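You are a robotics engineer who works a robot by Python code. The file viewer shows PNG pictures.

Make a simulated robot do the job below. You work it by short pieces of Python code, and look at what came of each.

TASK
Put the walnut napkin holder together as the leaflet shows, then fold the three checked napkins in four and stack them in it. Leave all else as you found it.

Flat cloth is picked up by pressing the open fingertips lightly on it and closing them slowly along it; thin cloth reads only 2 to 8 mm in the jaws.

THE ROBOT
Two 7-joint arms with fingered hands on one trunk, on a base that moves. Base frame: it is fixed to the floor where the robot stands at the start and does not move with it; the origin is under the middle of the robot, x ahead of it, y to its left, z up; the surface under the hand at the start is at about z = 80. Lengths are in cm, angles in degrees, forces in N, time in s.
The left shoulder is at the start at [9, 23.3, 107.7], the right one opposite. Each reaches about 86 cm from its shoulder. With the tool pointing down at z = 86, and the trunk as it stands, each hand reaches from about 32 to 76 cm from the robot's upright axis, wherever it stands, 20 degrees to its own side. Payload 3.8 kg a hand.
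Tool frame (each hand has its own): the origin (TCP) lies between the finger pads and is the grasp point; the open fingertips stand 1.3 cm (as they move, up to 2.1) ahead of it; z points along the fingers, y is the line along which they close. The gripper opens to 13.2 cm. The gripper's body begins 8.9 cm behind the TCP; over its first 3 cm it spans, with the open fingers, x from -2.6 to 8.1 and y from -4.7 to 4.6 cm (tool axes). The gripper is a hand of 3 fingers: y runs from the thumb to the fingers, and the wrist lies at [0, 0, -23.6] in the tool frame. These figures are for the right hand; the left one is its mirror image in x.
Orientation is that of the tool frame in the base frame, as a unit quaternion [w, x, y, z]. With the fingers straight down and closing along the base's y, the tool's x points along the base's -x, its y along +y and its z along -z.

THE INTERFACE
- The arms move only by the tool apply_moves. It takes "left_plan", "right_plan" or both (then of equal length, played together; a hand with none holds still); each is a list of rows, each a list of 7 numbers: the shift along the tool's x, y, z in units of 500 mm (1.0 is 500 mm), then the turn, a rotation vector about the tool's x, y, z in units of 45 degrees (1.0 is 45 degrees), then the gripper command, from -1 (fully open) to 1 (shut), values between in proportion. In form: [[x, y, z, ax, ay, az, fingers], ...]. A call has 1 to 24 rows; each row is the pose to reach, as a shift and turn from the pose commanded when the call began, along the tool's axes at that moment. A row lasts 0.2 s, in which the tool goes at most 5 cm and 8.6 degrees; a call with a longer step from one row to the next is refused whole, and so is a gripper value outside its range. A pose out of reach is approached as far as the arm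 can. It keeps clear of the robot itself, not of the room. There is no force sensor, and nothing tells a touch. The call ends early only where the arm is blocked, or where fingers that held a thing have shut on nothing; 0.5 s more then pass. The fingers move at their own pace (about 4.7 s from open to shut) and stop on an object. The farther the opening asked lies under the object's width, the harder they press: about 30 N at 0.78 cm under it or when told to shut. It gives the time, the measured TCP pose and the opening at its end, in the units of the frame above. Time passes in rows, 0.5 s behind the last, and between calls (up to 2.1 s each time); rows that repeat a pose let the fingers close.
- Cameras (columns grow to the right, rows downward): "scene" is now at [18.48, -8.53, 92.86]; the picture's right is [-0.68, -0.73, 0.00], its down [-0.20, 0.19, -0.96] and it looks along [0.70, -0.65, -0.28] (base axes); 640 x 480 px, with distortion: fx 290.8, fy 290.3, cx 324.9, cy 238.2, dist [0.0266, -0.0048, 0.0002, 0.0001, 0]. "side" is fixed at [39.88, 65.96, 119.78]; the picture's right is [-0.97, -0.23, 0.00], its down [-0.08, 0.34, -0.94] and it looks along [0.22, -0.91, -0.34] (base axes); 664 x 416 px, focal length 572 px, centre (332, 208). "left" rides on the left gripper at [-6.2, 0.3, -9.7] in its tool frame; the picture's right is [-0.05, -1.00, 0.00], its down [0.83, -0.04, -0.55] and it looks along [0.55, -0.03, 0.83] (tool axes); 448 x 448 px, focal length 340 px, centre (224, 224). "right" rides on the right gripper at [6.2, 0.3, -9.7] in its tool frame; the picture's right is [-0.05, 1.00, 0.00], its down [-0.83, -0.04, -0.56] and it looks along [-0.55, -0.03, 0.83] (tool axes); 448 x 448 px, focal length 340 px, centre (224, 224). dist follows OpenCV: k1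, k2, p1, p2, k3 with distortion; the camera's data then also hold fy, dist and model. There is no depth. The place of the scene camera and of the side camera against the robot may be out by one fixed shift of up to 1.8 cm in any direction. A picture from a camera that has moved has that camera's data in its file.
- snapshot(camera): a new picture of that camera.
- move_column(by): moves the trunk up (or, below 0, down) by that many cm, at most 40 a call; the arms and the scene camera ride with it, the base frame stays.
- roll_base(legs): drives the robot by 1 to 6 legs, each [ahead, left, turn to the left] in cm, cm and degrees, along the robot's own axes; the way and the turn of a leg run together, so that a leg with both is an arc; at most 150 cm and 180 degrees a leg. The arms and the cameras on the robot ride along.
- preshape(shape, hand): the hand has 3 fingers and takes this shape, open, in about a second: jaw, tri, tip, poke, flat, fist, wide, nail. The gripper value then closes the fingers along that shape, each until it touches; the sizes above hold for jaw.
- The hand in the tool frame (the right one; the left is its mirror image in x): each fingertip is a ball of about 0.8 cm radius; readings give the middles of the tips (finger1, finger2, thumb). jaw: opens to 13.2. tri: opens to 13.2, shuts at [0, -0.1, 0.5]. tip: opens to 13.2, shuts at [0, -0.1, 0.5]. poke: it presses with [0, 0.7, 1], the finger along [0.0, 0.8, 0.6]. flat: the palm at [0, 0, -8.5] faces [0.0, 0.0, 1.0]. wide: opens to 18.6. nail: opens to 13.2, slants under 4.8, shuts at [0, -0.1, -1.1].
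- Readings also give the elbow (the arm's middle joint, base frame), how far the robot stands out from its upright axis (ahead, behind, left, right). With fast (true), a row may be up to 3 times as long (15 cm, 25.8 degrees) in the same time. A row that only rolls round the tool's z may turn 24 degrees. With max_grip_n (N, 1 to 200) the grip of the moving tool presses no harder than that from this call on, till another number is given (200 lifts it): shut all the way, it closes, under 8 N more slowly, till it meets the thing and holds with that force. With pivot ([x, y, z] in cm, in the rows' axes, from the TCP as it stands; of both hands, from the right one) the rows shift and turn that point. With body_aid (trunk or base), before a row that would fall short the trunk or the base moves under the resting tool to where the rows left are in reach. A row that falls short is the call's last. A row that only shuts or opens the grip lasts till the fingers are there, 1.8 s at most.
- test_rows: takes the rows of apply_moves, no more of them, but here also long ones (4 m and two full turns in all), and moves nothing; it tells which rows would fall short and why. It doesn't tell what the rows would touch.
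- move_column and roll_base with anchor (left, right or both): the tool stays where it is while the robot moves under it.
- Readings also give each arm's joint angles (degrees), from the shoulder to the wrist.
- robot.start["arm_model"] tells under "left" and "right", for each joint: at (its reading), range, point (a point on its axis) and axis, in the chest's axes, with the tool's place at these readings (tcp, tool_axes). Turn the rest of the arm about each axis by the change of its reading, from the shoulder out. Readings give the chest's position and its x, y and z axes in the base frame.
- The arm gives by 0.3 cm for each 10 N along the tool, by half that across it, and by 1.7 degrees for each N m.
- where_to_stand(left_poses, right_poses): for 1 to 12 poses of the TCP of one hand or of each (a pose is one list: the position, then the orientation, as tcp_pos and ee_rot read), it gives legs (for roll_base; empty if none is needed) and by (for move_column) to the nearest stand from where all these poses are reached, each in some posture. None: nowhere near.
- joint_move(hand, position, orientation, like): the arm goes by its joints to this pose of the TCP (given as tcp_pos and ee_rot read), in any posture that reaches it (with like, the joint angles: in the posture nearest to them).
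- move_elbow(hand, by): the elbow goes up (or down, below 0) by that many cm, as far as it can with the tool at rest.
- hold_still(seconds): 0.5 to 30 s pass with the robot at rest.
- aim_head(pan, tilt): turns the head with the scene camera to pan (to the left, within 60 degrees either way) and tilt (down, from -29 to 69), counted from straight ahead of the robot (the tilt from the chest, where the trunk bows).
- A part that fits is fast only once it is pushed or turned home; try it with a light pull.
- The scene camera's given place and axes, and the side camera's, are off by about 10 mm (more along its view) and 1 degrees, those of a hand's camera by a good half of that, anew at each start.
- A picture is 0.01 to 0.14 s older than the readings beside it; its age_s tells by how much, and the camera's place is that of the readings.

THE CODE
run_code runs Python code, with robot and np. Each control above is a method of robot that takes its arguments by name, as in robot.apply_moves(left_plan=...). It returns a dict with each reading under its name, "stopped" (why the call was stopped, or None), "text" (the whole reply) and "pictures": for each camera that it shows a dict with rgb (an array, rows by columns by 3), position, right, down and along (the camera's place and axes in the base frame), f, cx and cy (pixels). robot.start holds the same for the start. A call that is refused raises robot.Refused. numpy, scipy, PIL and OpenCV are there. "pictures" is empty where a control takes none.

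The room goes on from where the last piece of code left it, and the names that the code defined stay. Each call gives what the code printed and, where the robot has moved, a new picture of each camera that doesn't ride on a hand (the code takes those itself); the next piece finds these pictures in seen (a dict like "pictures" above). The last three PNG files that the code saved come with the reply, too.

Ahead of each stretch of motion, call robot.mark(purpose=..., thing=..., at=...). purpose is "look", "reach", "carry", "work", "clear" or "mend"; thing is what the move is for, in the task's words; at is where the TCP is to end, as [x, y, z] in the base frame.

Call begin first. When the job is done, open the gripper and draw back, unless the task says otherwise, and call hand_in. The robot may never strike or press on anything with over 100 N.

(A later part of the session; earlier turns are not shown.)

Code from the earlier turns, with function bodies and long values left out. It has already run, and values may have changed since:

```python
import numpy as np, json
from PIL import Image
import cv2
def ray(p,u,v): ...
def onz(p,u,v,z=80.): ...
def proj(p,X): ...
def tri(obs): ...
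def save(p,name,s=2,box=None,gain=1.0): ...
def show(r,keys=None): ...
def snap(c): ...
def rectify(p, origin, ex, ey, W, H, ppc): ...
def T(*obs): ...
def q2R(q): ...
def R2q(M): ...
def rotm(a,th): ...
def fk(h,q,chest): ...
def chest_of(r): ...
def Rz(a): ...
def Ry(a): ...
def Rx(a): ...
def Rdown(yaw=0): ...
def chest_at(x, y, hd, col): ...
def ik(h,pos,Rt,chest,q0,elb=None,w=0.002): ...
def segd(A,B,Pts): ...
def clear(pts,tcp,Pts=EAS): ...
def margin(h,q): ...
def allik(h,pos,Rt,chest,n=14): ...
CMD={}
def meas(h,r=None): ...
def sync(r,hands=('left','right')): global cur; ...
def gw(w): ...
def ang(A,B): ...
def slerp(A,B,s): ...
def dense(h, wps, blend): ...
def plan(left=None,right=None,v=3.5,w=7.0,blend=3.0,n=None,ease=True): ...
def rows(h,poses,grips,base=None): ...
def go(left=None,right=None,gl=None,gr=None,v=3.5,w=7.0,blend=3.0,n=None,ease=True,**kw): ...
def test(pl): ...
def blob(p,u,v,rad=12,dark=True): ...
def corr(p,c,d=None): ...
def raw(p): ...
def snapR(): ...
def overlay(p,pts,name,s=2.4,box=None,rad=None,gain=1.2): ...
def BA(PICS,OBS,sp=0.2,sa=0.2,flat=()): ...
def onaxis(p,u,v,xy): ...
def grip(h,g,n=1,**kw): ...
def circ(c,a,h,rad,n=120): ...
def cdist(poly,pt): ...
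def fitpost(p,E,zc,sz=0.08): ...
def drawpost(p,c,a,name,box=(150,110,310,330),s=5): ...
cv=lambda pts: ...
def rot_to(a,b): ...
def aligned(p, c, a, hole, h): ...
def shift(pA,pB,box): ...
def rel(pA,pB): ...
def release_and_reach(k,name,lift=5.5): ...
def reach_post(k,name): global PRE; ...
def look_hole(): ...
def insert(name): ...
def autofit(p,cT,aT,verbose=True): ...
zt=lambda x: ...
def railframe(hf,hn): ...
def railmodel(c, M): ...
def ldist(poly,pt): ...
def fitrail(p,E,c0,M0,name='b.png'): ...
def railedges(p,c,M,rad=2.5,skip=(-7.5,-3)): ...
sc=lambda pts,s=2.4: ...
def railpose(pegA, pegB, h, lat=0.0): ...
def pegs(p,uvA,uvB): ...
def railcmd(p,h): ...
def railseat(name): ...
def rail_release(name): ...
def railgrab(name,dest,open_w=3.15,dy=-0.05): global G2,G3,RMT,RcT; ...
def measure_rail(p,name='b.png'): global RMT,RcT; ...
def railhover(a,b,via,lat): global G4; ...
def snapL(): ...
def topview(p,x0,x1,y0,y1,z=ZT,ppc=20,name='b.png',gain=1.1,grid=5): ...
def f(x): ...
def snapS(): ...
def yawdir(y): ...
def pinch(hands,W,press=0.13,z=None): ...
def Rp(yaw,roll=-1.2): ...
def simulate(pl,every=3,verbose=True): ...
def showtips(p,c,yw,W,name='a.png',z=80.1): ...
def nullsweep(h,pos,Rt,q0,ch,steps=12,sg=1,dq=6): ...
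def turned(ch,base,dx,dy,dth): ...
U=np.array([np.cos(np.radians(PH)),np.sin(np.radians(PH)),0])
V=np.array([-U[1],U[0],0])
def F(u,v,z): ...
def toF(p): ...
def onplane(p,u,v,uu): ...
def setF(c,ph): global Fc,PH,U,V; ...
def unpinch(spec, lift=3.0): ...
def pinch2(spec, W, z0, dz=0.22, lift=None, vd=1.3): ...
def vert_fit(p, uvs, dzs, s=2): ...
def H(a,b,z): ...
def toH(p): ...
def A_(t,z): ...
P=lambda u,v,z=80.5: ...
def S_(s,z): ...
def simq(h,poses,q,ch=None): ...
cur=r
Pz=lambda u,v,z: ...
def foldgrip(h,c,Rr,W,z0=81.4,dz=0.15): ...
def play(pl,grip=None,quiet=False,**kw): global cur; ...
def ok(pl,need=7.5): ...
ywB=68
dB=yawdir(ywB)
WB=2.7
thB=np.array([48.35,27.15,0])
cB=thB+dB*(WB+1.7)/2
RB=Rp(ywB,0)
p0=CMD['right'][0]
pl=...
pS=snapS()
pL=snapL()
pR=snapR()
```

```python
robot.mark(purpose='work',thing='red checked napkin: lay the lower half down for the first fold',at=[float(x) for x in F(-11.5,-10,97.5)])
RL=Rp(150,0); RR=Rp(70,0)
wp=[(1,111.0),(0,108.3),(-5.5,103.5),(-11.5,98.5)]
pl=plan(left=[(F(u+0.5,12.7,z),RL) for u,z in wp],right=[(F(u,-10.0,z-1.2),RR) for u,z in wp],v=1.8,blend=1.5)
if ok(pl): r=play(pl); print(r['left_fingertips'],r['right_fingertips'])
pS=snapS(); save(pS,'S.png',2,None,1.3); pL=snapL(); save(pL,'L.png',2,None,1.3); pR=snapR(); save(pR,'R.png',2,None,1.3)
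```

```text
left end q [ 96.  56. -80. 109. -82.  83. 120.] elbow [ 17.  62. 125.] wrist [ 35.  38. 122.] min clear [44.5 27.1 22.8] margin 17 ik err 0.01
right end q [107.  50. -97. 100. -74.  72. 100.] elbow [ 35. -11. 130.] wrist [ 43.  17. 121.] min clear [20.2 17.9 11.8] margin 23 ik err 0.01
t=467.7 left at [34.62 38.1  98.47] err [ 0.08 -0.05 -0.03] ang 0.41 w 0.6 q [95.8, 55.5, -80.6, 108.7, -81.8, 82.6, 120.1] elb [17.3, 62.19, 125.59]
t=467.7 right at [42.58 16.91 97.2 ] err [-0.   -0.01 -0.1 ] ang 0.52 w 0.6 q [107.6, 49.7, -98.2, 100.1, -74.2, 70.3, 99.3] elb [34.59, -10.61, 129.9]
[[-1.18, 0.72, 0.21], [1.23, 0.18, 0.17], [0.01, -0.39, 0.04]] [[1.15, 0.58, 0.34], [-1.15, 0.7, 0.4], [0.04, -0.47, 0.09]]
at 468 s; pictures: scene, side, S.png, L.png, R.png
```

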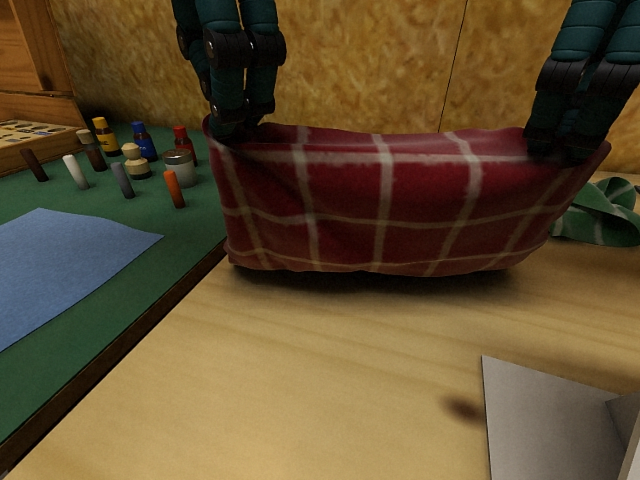

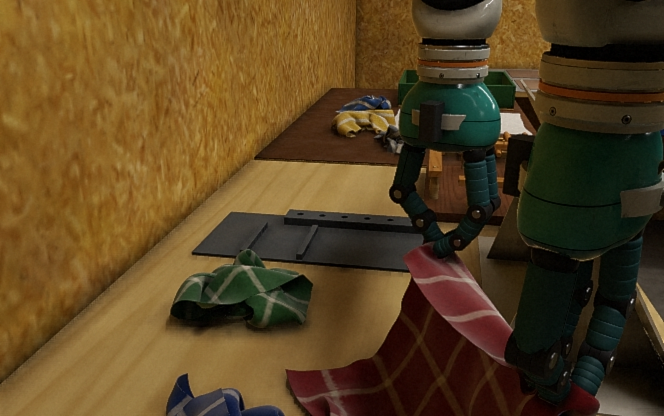

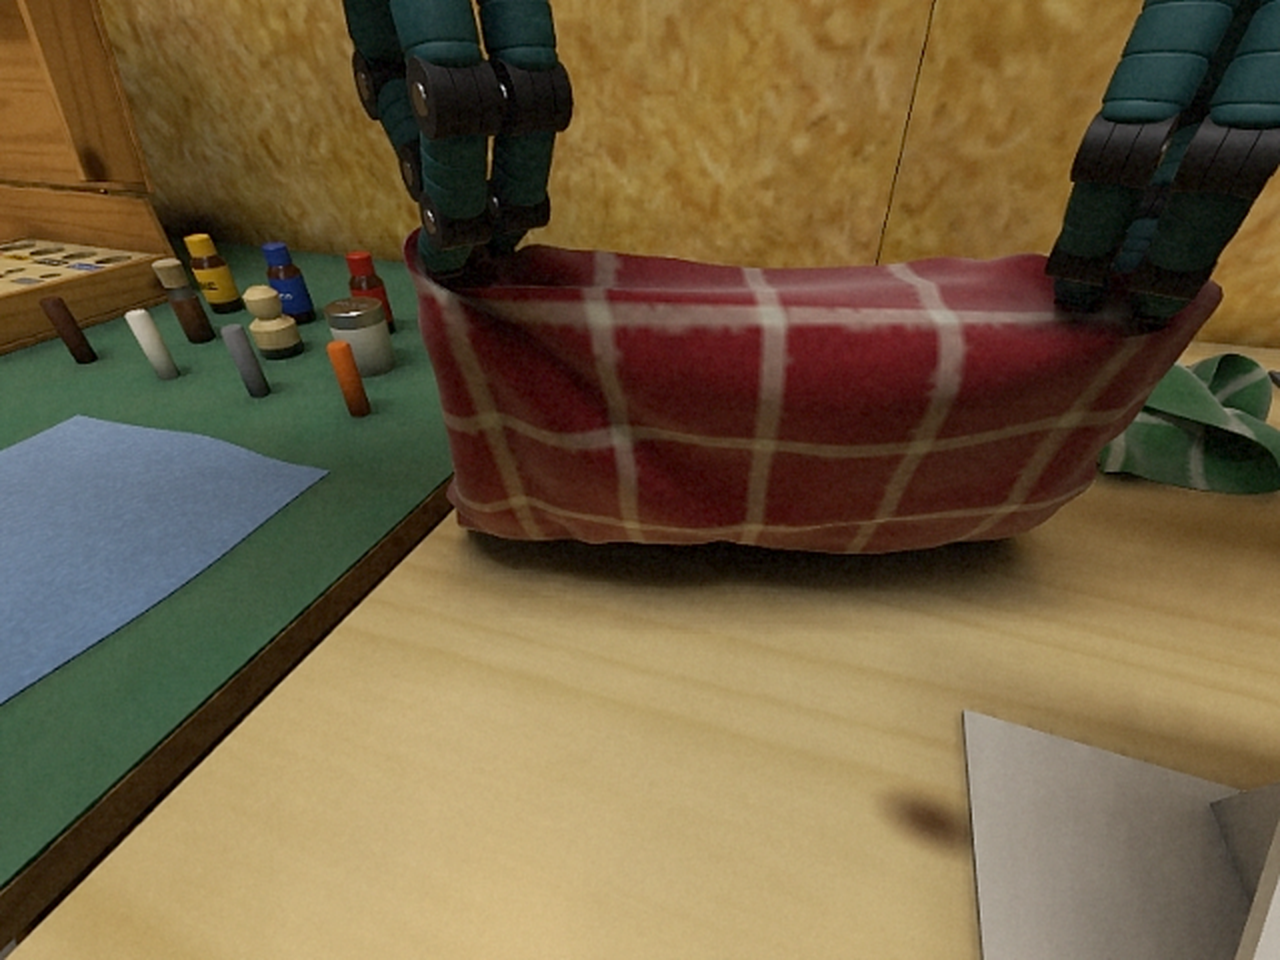

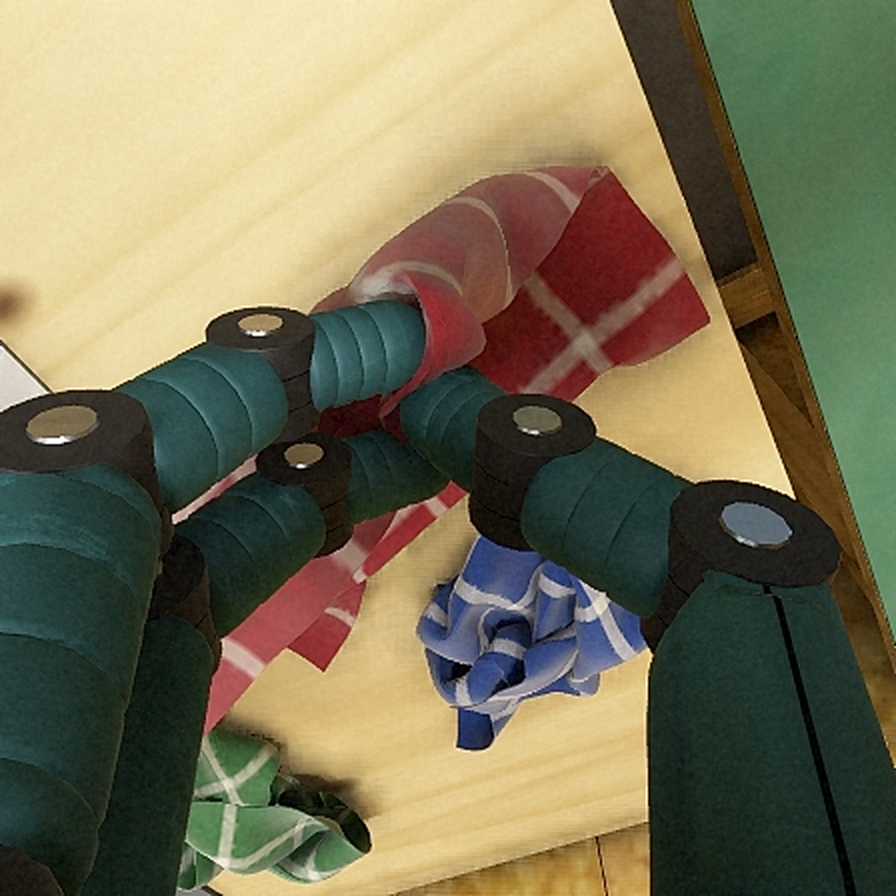

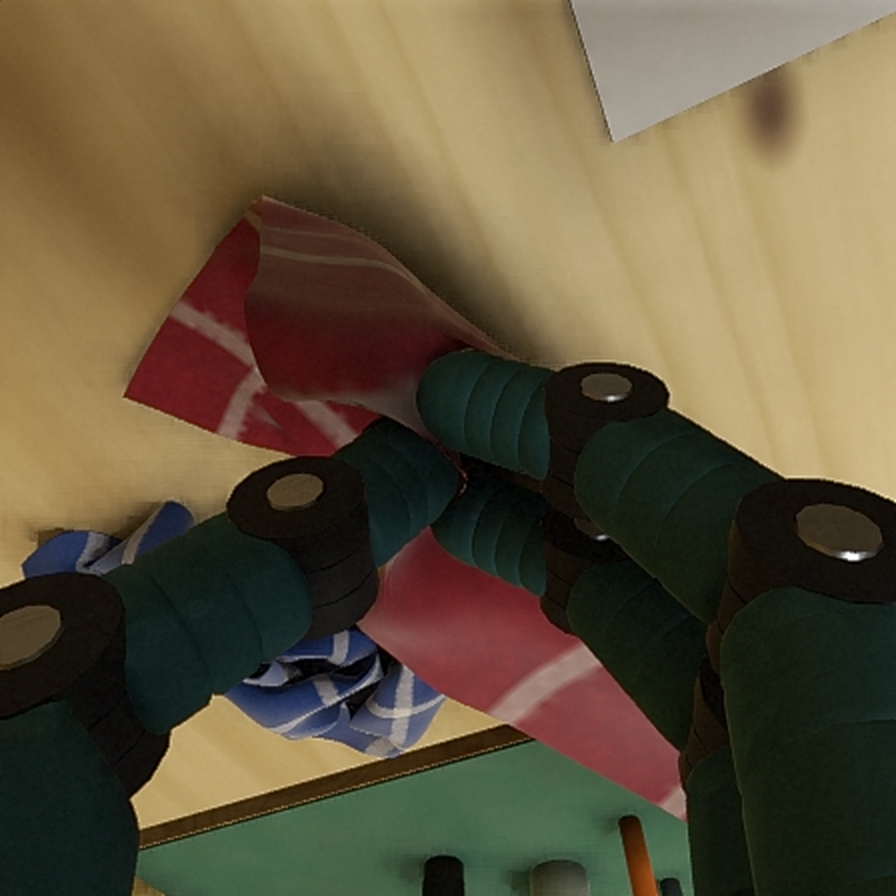

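```python
Cc=T((pR,125,396,2),(pL,325,670,2)); Dc=onz(pL,711/2,321/2,80.3); print(Cc,Dc,onz(pR,125/2,396/2,80.3))
Cc=onz(pR,125/2,396/2,80.4); e=Dc-Cc; print(np.linalg.norm(e),np.degrees(np.arctan2(e[1],e[0]))-90)
print('right edge',[toF(onz(pR,u/2,v/2,80.4)) for u,v in [(125,396),(176,310),(250,210),(228,437),(325,450)]])
print('left edge',[toF(onz(pL,u/2,v/2,80.4)) for u,v in [(711,321),(676,265),(607,168),(606,368),(590,345)]])
print(toF(CMD['left'][0]),toF(CMD['right'][0]))
```

```text
(array([57.67, 18.72, 81.25]), [0.41, 0.41]) [45.34 46.52 80.3 ] [58.85 19.18 80.3 ]
30.495867207209653 26.149766244003644
right edge [array([  4.3, -14. ,  80.4]), array([ -0.7, -14.7,  80.4]), array([ -6.1, -15. ,  80.4]), array([ 2.8, -9.6, 80.4]), array([ 0.2, -6.1, 80.4])]
left edge [array([ 2.1, 16.4, 80.4]), array([-1.2, 17. , 80.4]), array([-6.4, 17.6, 80.4]), array([ 0.3, 11.7, 80.4]), array([-1.1, 12. , 80.4])]
[-11.   12.7  98.5] [-11.5 -10.   97.3]
at 468 s; pictures: none, as the robot has not moved
```

```python
setF((50.7,32.2),25); print(toF(CMD['left'][0]),toF(CMD['right'][0]))
robot.mark(purpose='work',thing='red checked napkin: first fold',at=[float(x) for x in F(-3.8,-8.9,83)])
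RL=Rp(158,0); RR=Rp(70,0)
wp=[(-13.5,93.2),(-10.5,90.6),(-6.3,87.0),(-3.6,83.4)]
pl=plan(left=[(F(u+1.0,12.3,z+0.5*(z>85)),RL) for u,z in wp],right=[(F(u,-9.2,z),RR) for u,z in wp],v=1.8,blend=1.5)
if ok(pl): r=play(pl); print(r['left_fingertips'],r['right_fingertips'])
pS=snapS(); save(pS,'S.png',2,None,1.3); pL=snapL(); save(pL,'L.png',2,None,1.3); pR=snapR(); save(pR,'R.png',2,None,1.3)
```

```text
[-12.1  12.2  98.5] [-13.8 -10.4  97.3]
left end q [ 83.  43. -87.  81. -91.  71. 110.] elbow [ 20.  59. 117.] wrist [ 43.  42. 107.] min clear [43.1 24.9 22.8] margin 33 ik err 0.01
right end q [  93.   27. -100.   61.  -76.   66.   82.] elbow [ 36.  -1. 119.] wrist [ 51.  22. 107.] min clear [11.3 11.8 11.7] margin 45 ik err 0.01
t=471.1 left at [43.1  42.25 83.35] err [-0.05  0.   -0.05] ang 0.19 w 0.57 q [82.6, 43.2, -86.3, 80.6, -91.4, 71.8, 110.0] elb [20.21, 59.01, 116.41]
t=471.1 right at [51.36 22.38 83.36] err [ 0.03  0.04 -0.04] ang 0.26 w 0.57 q [92.5, 27.3, -99.3, 61.4, -77.1, 66.0, 82.6] elb [36.1, -0.9, 118.38]
[[-1.18, 0.72, 0.21], [1.23, 0.18, 0.17], [0.01, -0.39, 0.04]] [[1.15, 0.58, 0.34], [-1.19, 0.58, 0.3], [0.04, -0.47, 0.09]]
at 471 s; pictures: scene, side, S.png, L.png, R.png
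```

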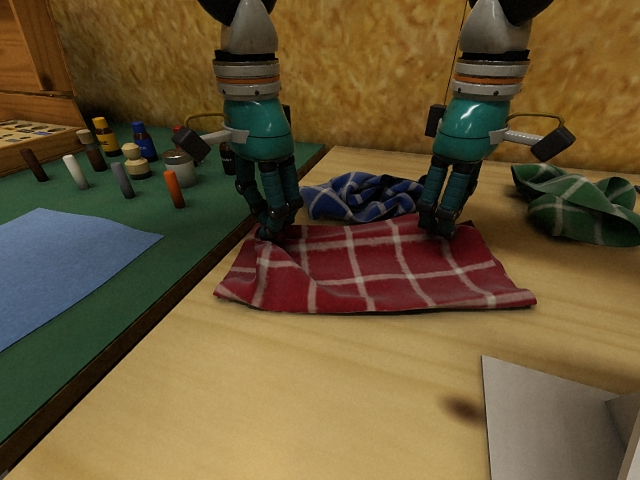

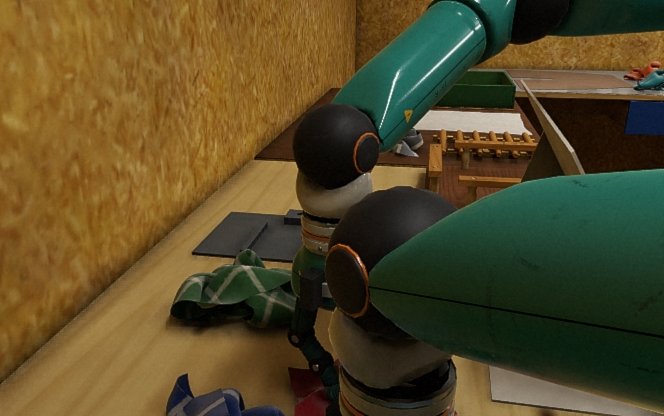

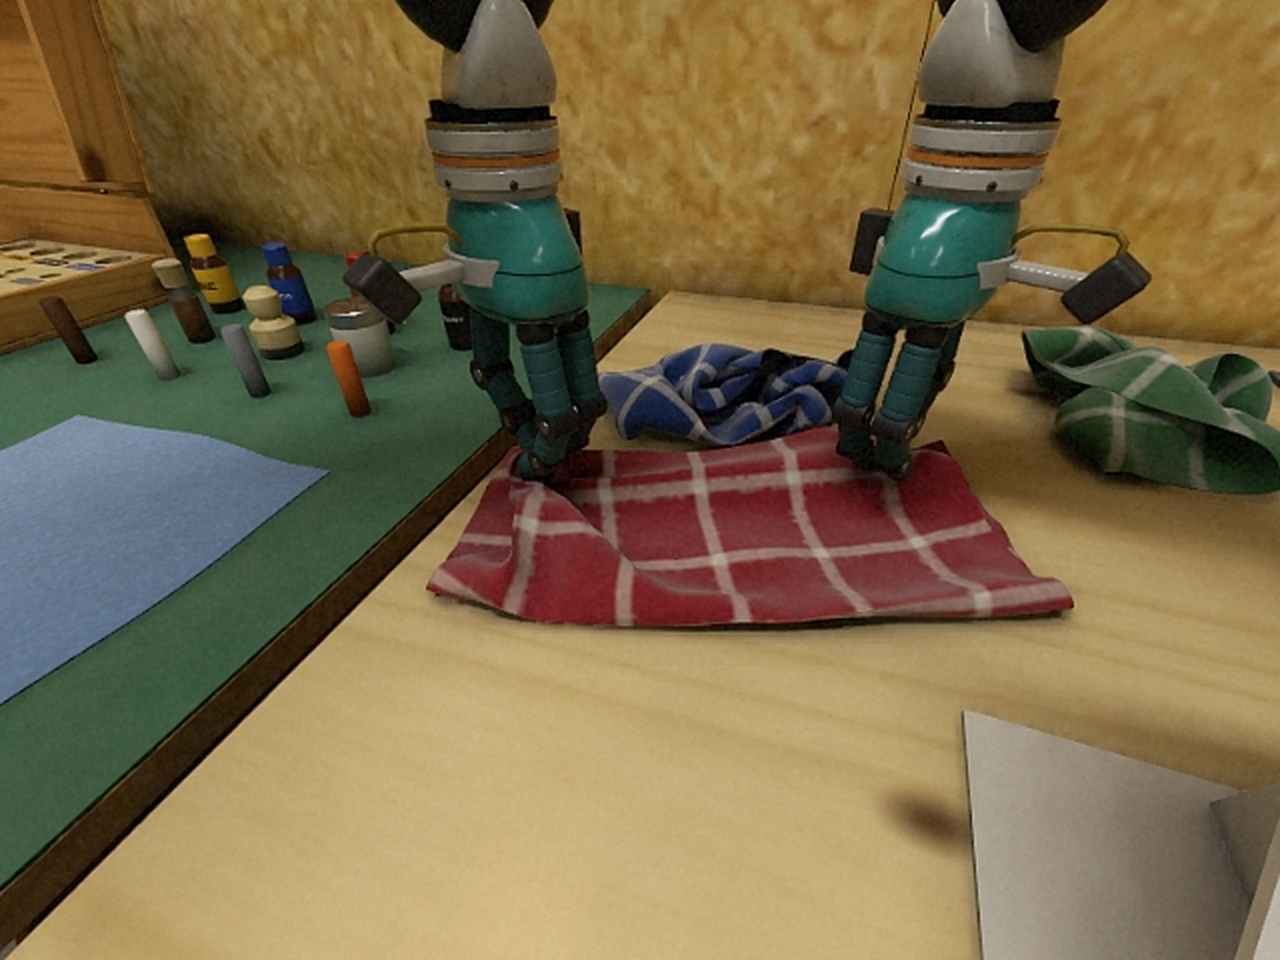

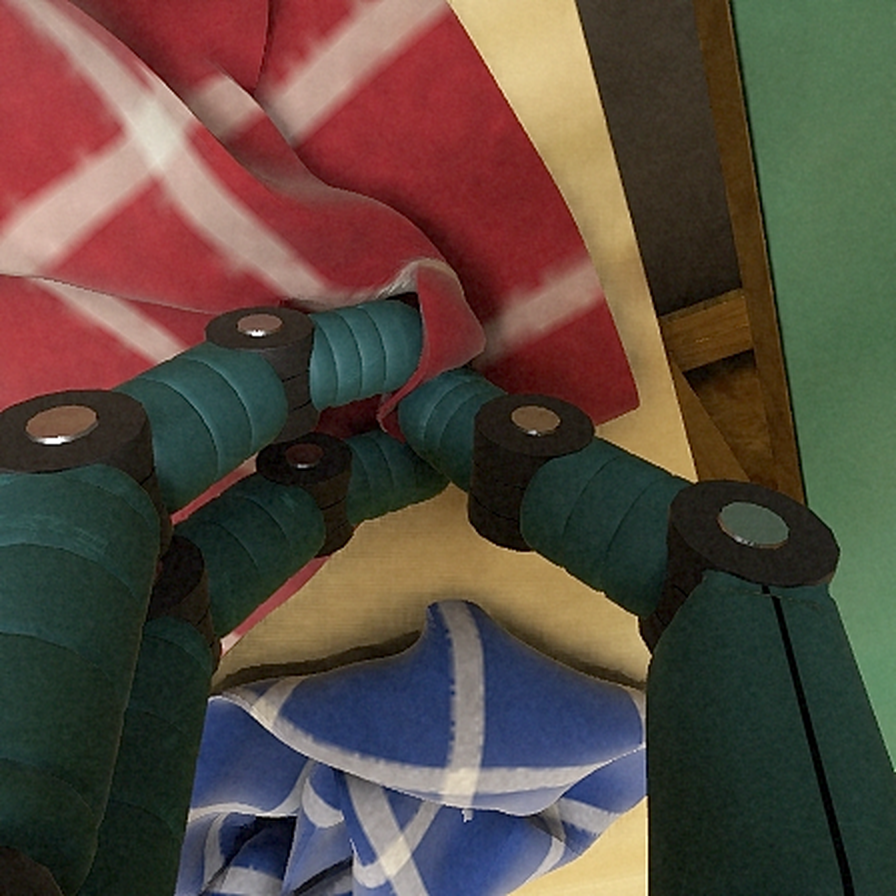

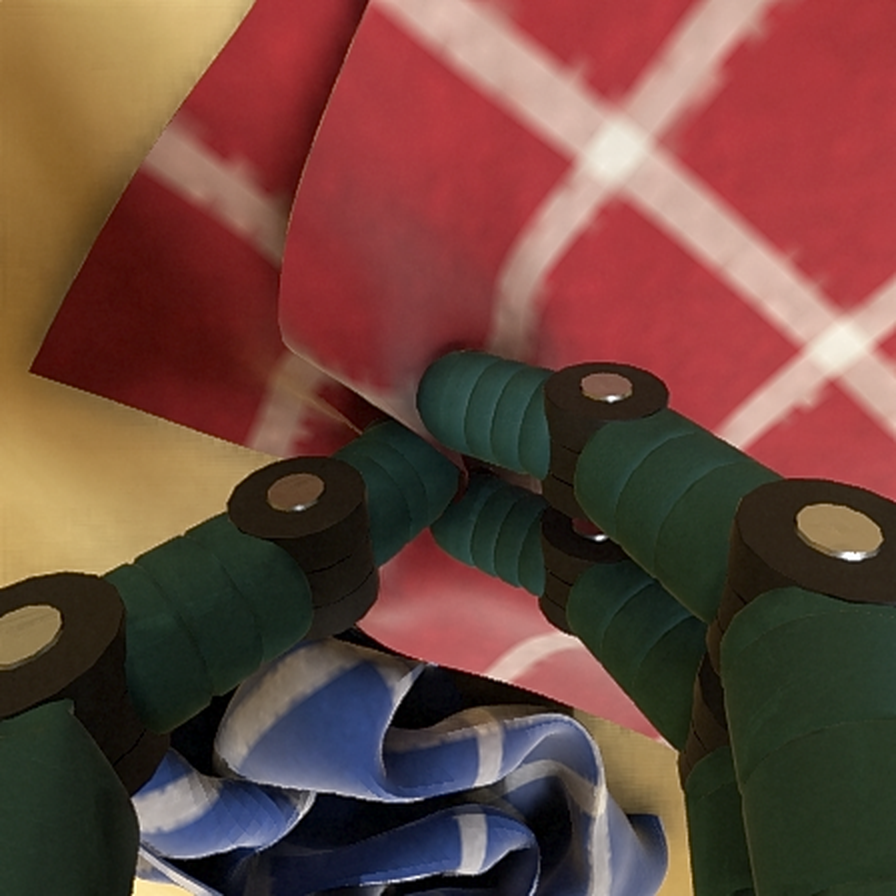

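```python
S=snap('scene'); L=snap('left'); R_=snap('right'); SD=snap('side')
save(S,'a.png',2); save(SD,'b.png',2)
Image.fromarray(np.hstack([L['rgb'],R_['rgb']])).resize((1792,896),Image.LANCZOS).save('c.png')
```

```text
at 471 s; pictures: a.png, b.png, c.png
```

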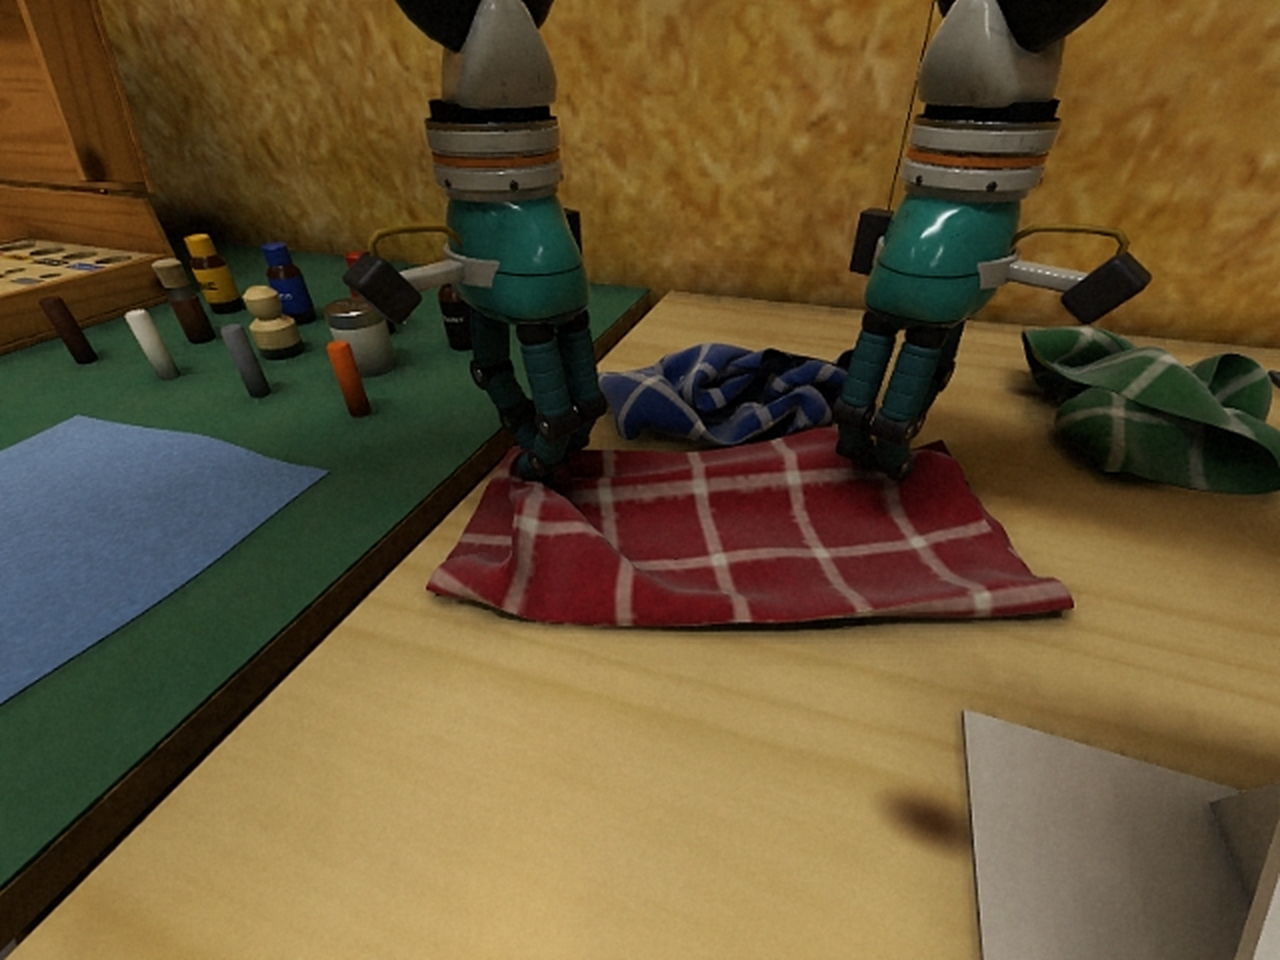

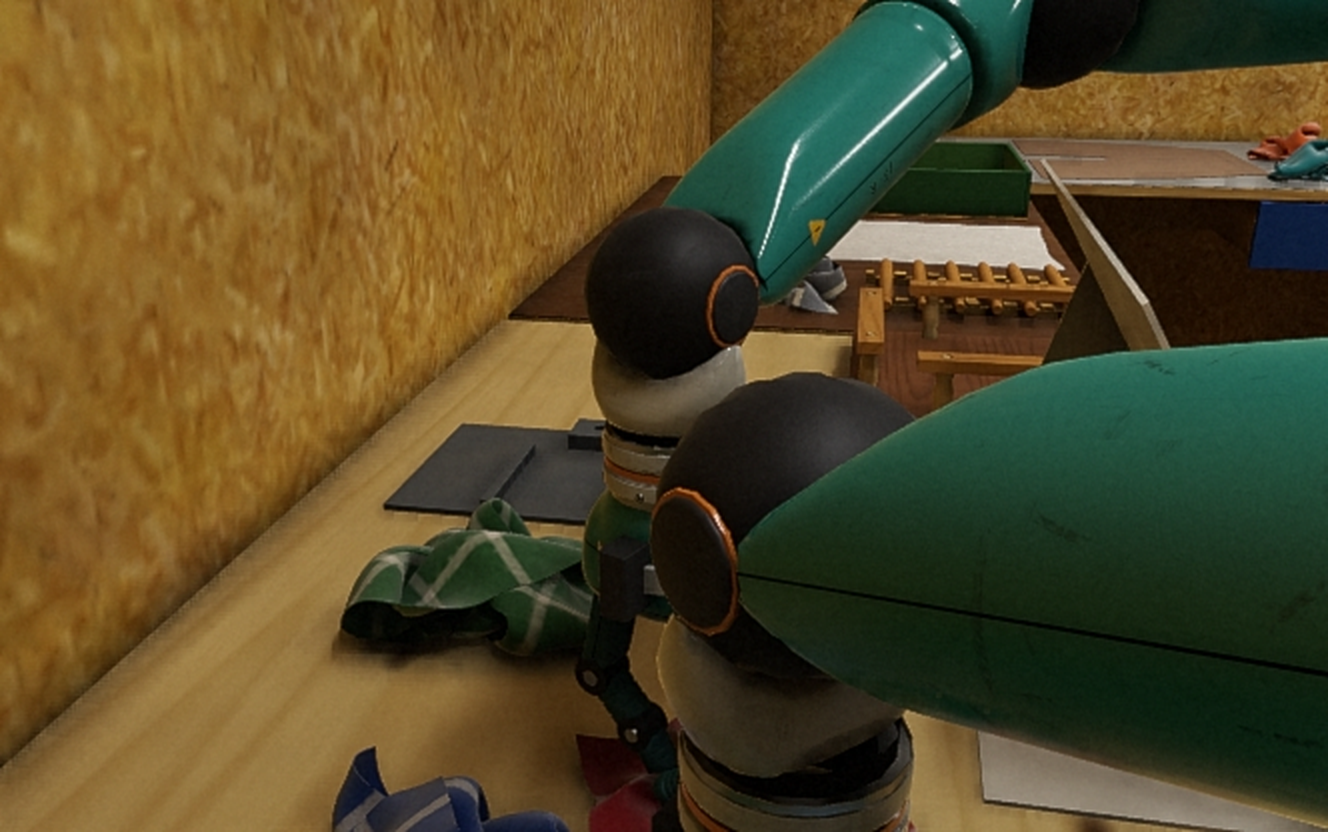

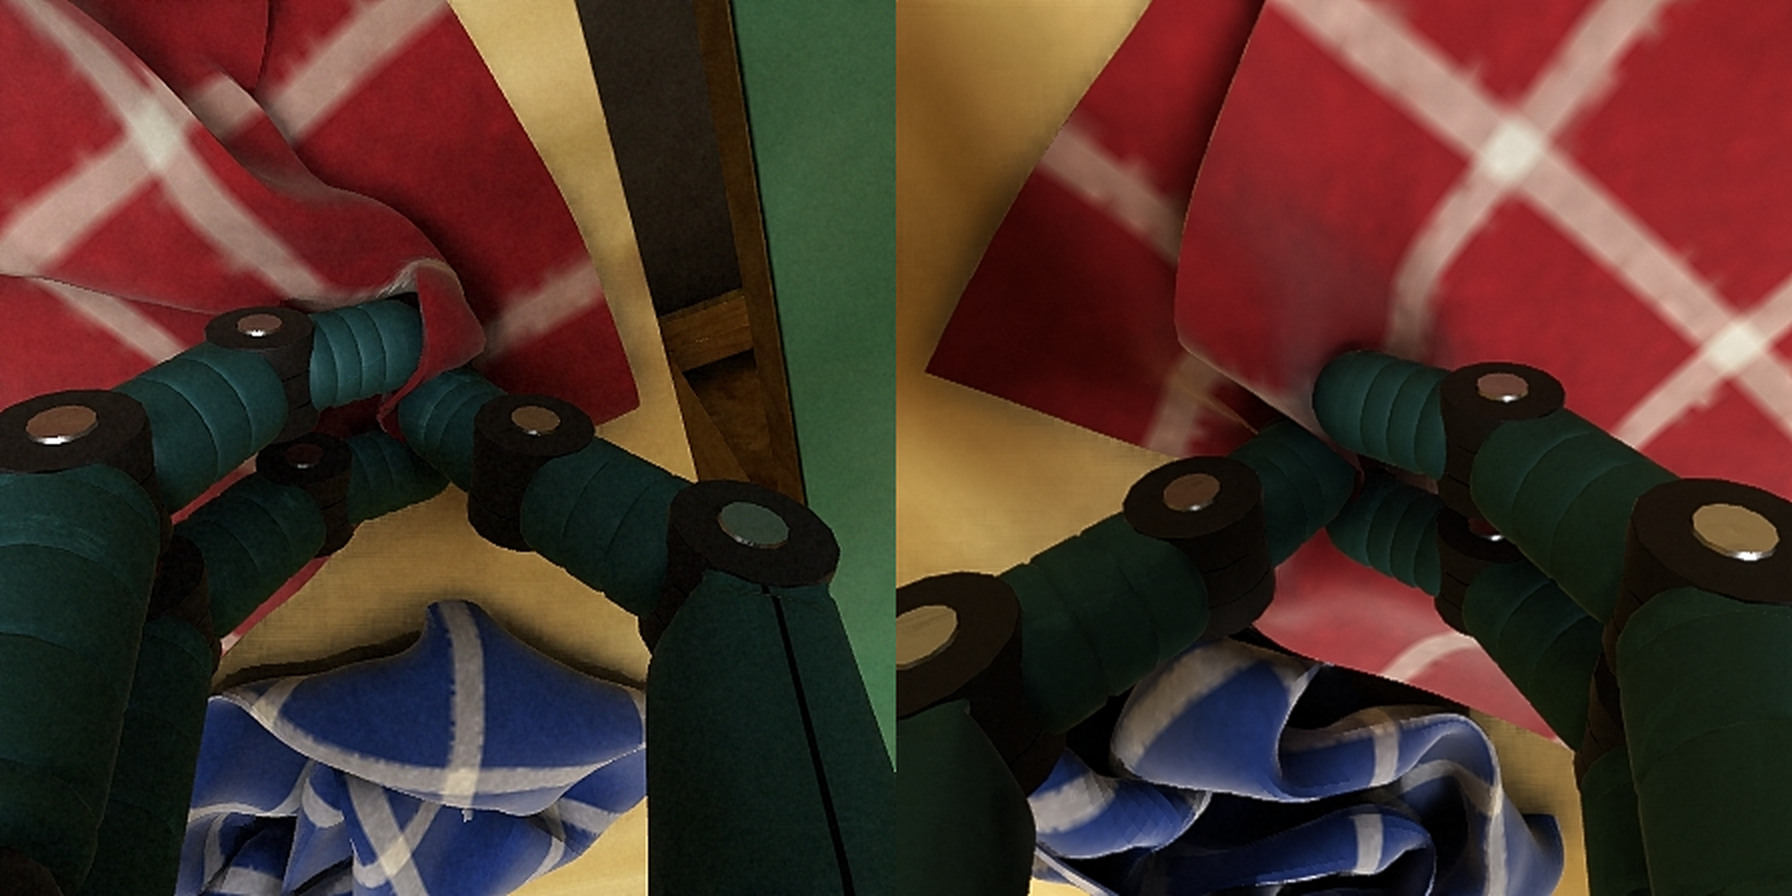

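```python
S=snapS(); Rr_=snapR(); Ll=snapL()
def fview(p,u0,u1,v0,v1,z,ppc,name,gain=1.3,grid=2):
    im=rectify(p,F(u1,v1,z),-V,-U,v1-v0,u1-u0,ppc); im=np.clip(255*(im/255.)**(1/gain),0,255).astype(np.uint8)
    for u in range(int(np.ceil(u0/grid))*grid,int(u1)+1,grid):
        for v in range(int(np.ceil(v0/grid))*grid,int(v1)+1,grid): cv2.drawMarker(im,(int((v1-v)*ppc),int((u1-u)*ppc)),(0,255,255),cv2.MARKER_CROSS,5,1)
        cv2.putText(im,str(u),(2,int((u1-u)*ppc)+5),0,0.45,(255,255,255),1)
    for v in range(int(np.ceil(v0/grid))*grid,int(v1)+1,grid): cv2.putText(im,str(v),(int((v1-v)*ppc)-8,14),0,0.45,(255,255,255),1)
    if name: Image.fromarray(im).save(name)
    return im
fview(S,-20,6,-20,22,80.4,26,'a.png')
fview(Rr_,-16,6,-20,4,80.3,36,'b.png')
fview(Ll,-16,6,0,22,80.3,36,'c.png')
```

```text
at 471 s; pictures: a.png, b.png, c.png
```

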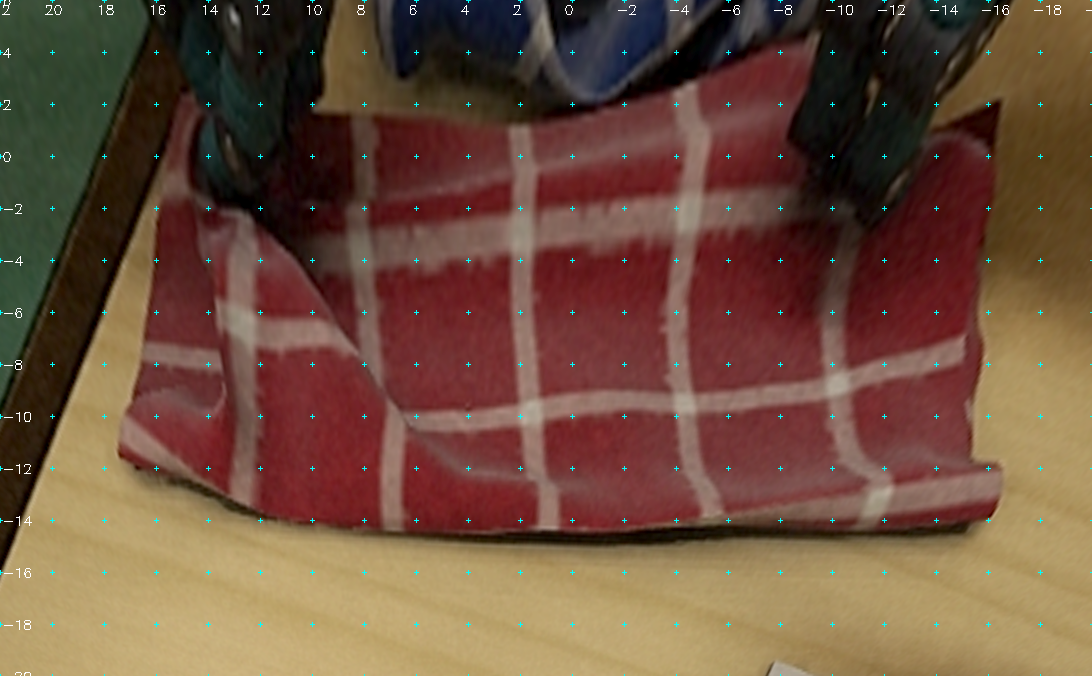

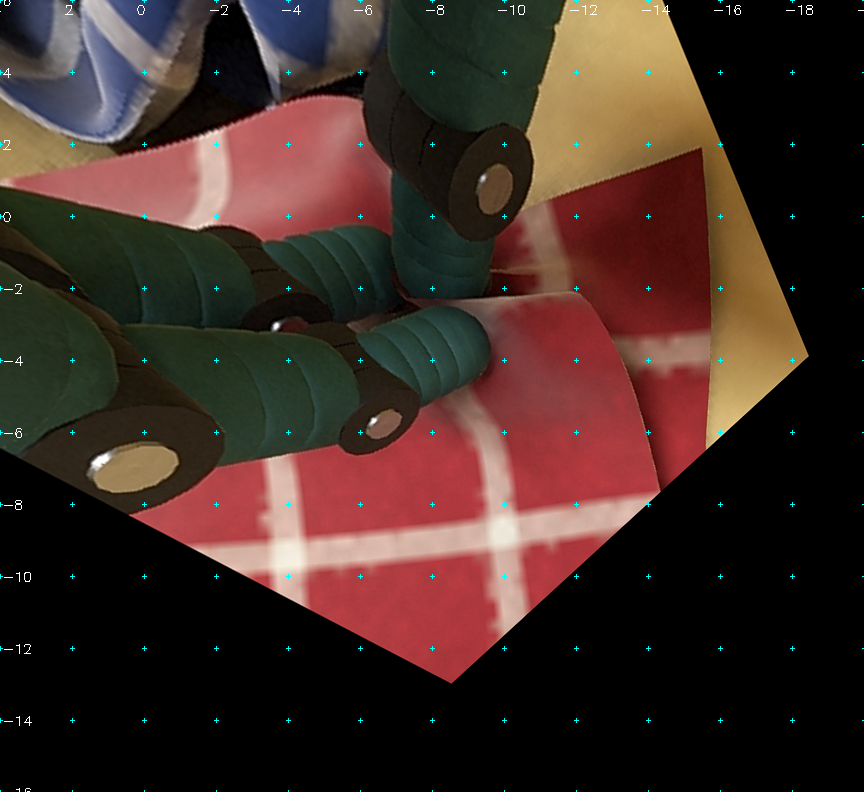

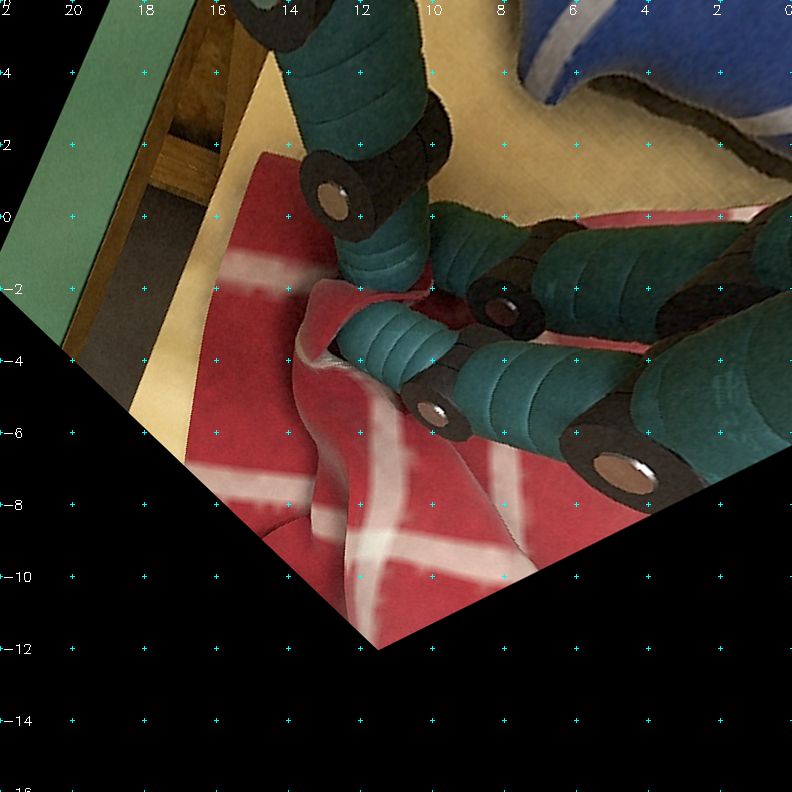

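```python
robot.mark(purpose='work',thing='red checked napkin (first fold)',at=list(map(float,F(-3.1,-9.6,81.4))))
pl=plan(left=[(F(-1.9,14.0,82.4),RL)],right=[(F(-2.9,-9.8,82.5),RR)],v=1.5)
play(pl)
robot.mark(purpose='clear',thing='red checked napkin',at=list(map(float,F(-2,-10.5,85.4))))
unpinch({'left':(F(-2.0,13.9,81.35),RL,3.4),'right':(F(-3.1,-9.6,81.45),RR,4.4)},lift=4)
S=snapS(); Rr_=snapR(); Ll=snapL()
save(S,'a.png',3,box=(180,180,580,340),gain=1.2)
Image.fromarray(np.hstack([Ll['rgb'],Rr_['rgb']])).resize((1792,896),Image.LANCZOS).save('c.png')
fview(Rr_,-16,6,-20,4,80.3,36,'b.png')
```

```text
t=471.9 left at [43.14 43.9  82.43] err [ 0.08 -0.19  0.03] ang 0.36 w 0.55 q [81.3, 44.4, -86.4, 79.8, -91.6, 70.6, 107.7] elb [19.61, 59.7, 115.91]
t=471.9 right at [52.12 22.41 82.44] err [-0.09  0.32 -0.06] ang 0.62 w 0.57 q [91.3, 25.7, -99.0, 57.4, -76.6, 66.0, 79.8] elb [35.9, -0.29, 117.4]
t=475.1 left at [43.52 45.65 85.31] err [-0.17  0.03 -0.04] ang 0.19 w 3.52 q [84.0, 47.1, -86.6, 80.0, -88.6, 72.4, 105.3] elb [19.21, 60.5, 117.92]
t=475.1 right at [54.12 21.42 85.37] err [ 0.01  0.02 -0.08] ang 0.34 w 4.4 q [93.0, 26.8, -97.5, 54.4, -75.1, 69.4, 76.2] elb [36.0, -0.51, 118.6]
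at 475 s; pictures: scene, side, a.png, c.png, b.png
```

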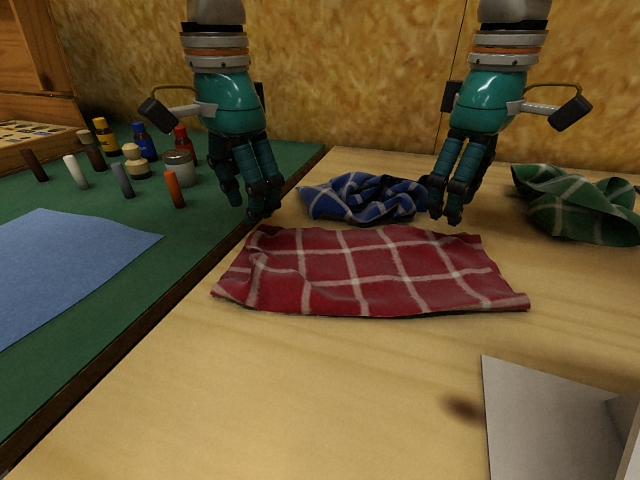

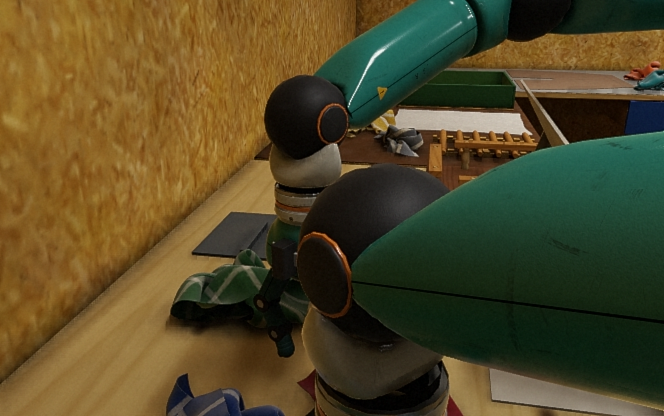

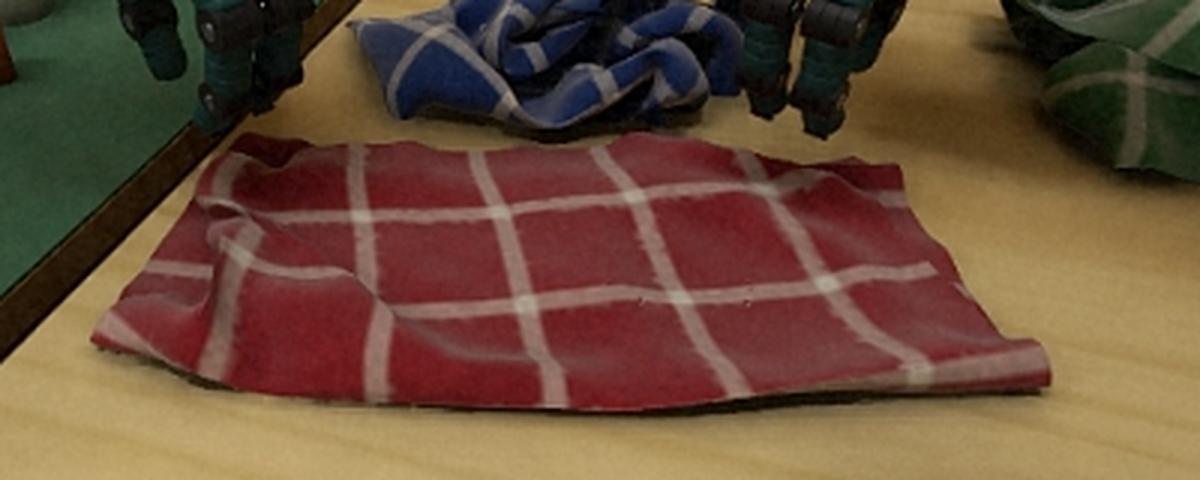

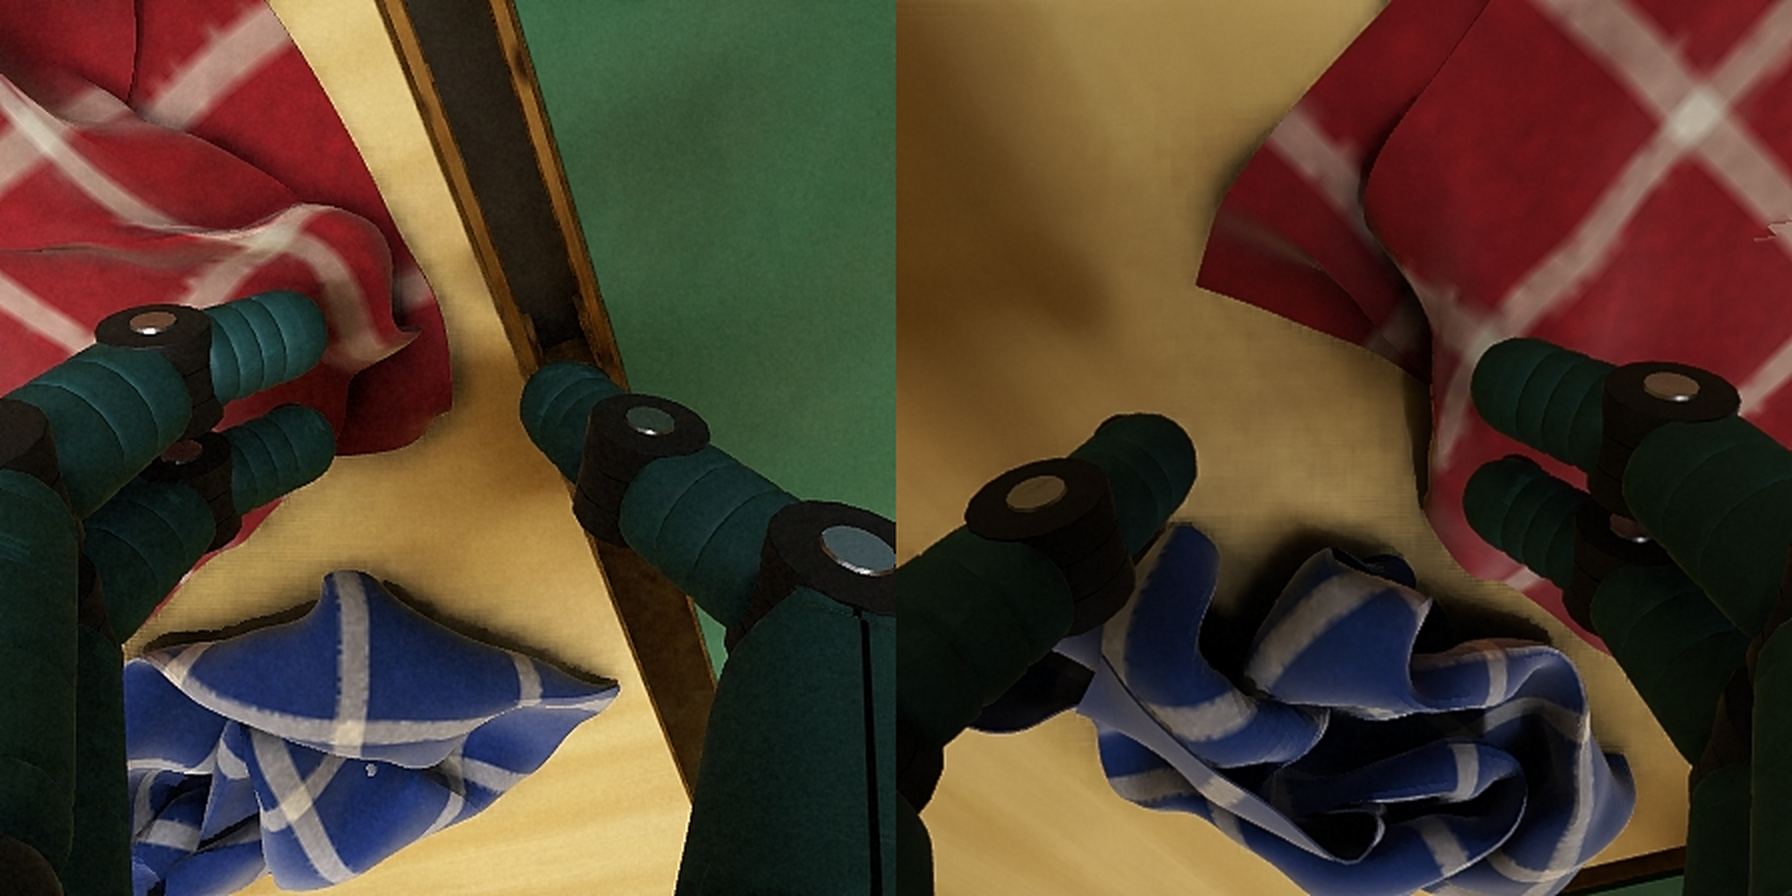

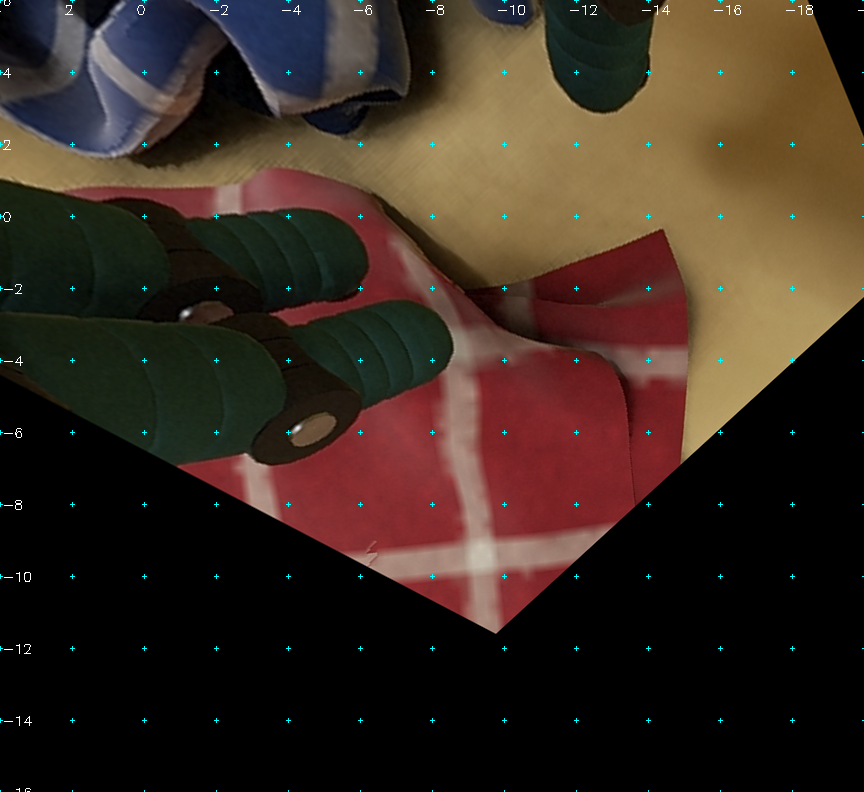

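```python
G=F(-7.6,-3.2,0)
robot.mark(purpose='mend',thing='red checked napkin (corner tucked under)',at=list(map(float,F(-7.6,-3.2,81.4))))
Rg=Rp(70,-0.3)
pl=plan(right=[(F(-7.6,-3.2,83.6),Rg)],v=2.5)
print(ok(pl))
play(pl,{'right':gw(3.0)})
Rr_=snapR(); showtips(Rr_,G,70,3.0,'a.png',z=80.5)
```

```text
right end q [  95.   26. -100.   73.  -79.   64.   96.] elbow [ 36.   0. 120.] wrist [ 45.  26. 107.] min clear [11.6 11.2 17.8] margin 46 ik err 0.01
True
t=476.7 right at [45.22 26.16 83.63] err [0.06 0.07 0.03] ang 0.53 w 3.0 q [95.9, 25.7, -101.3, 72.7, -78.4, 63.2, 95.7] elb [35.91, 0.5, 119.91]
at 477 s; pictures: scene, side, a.png
```

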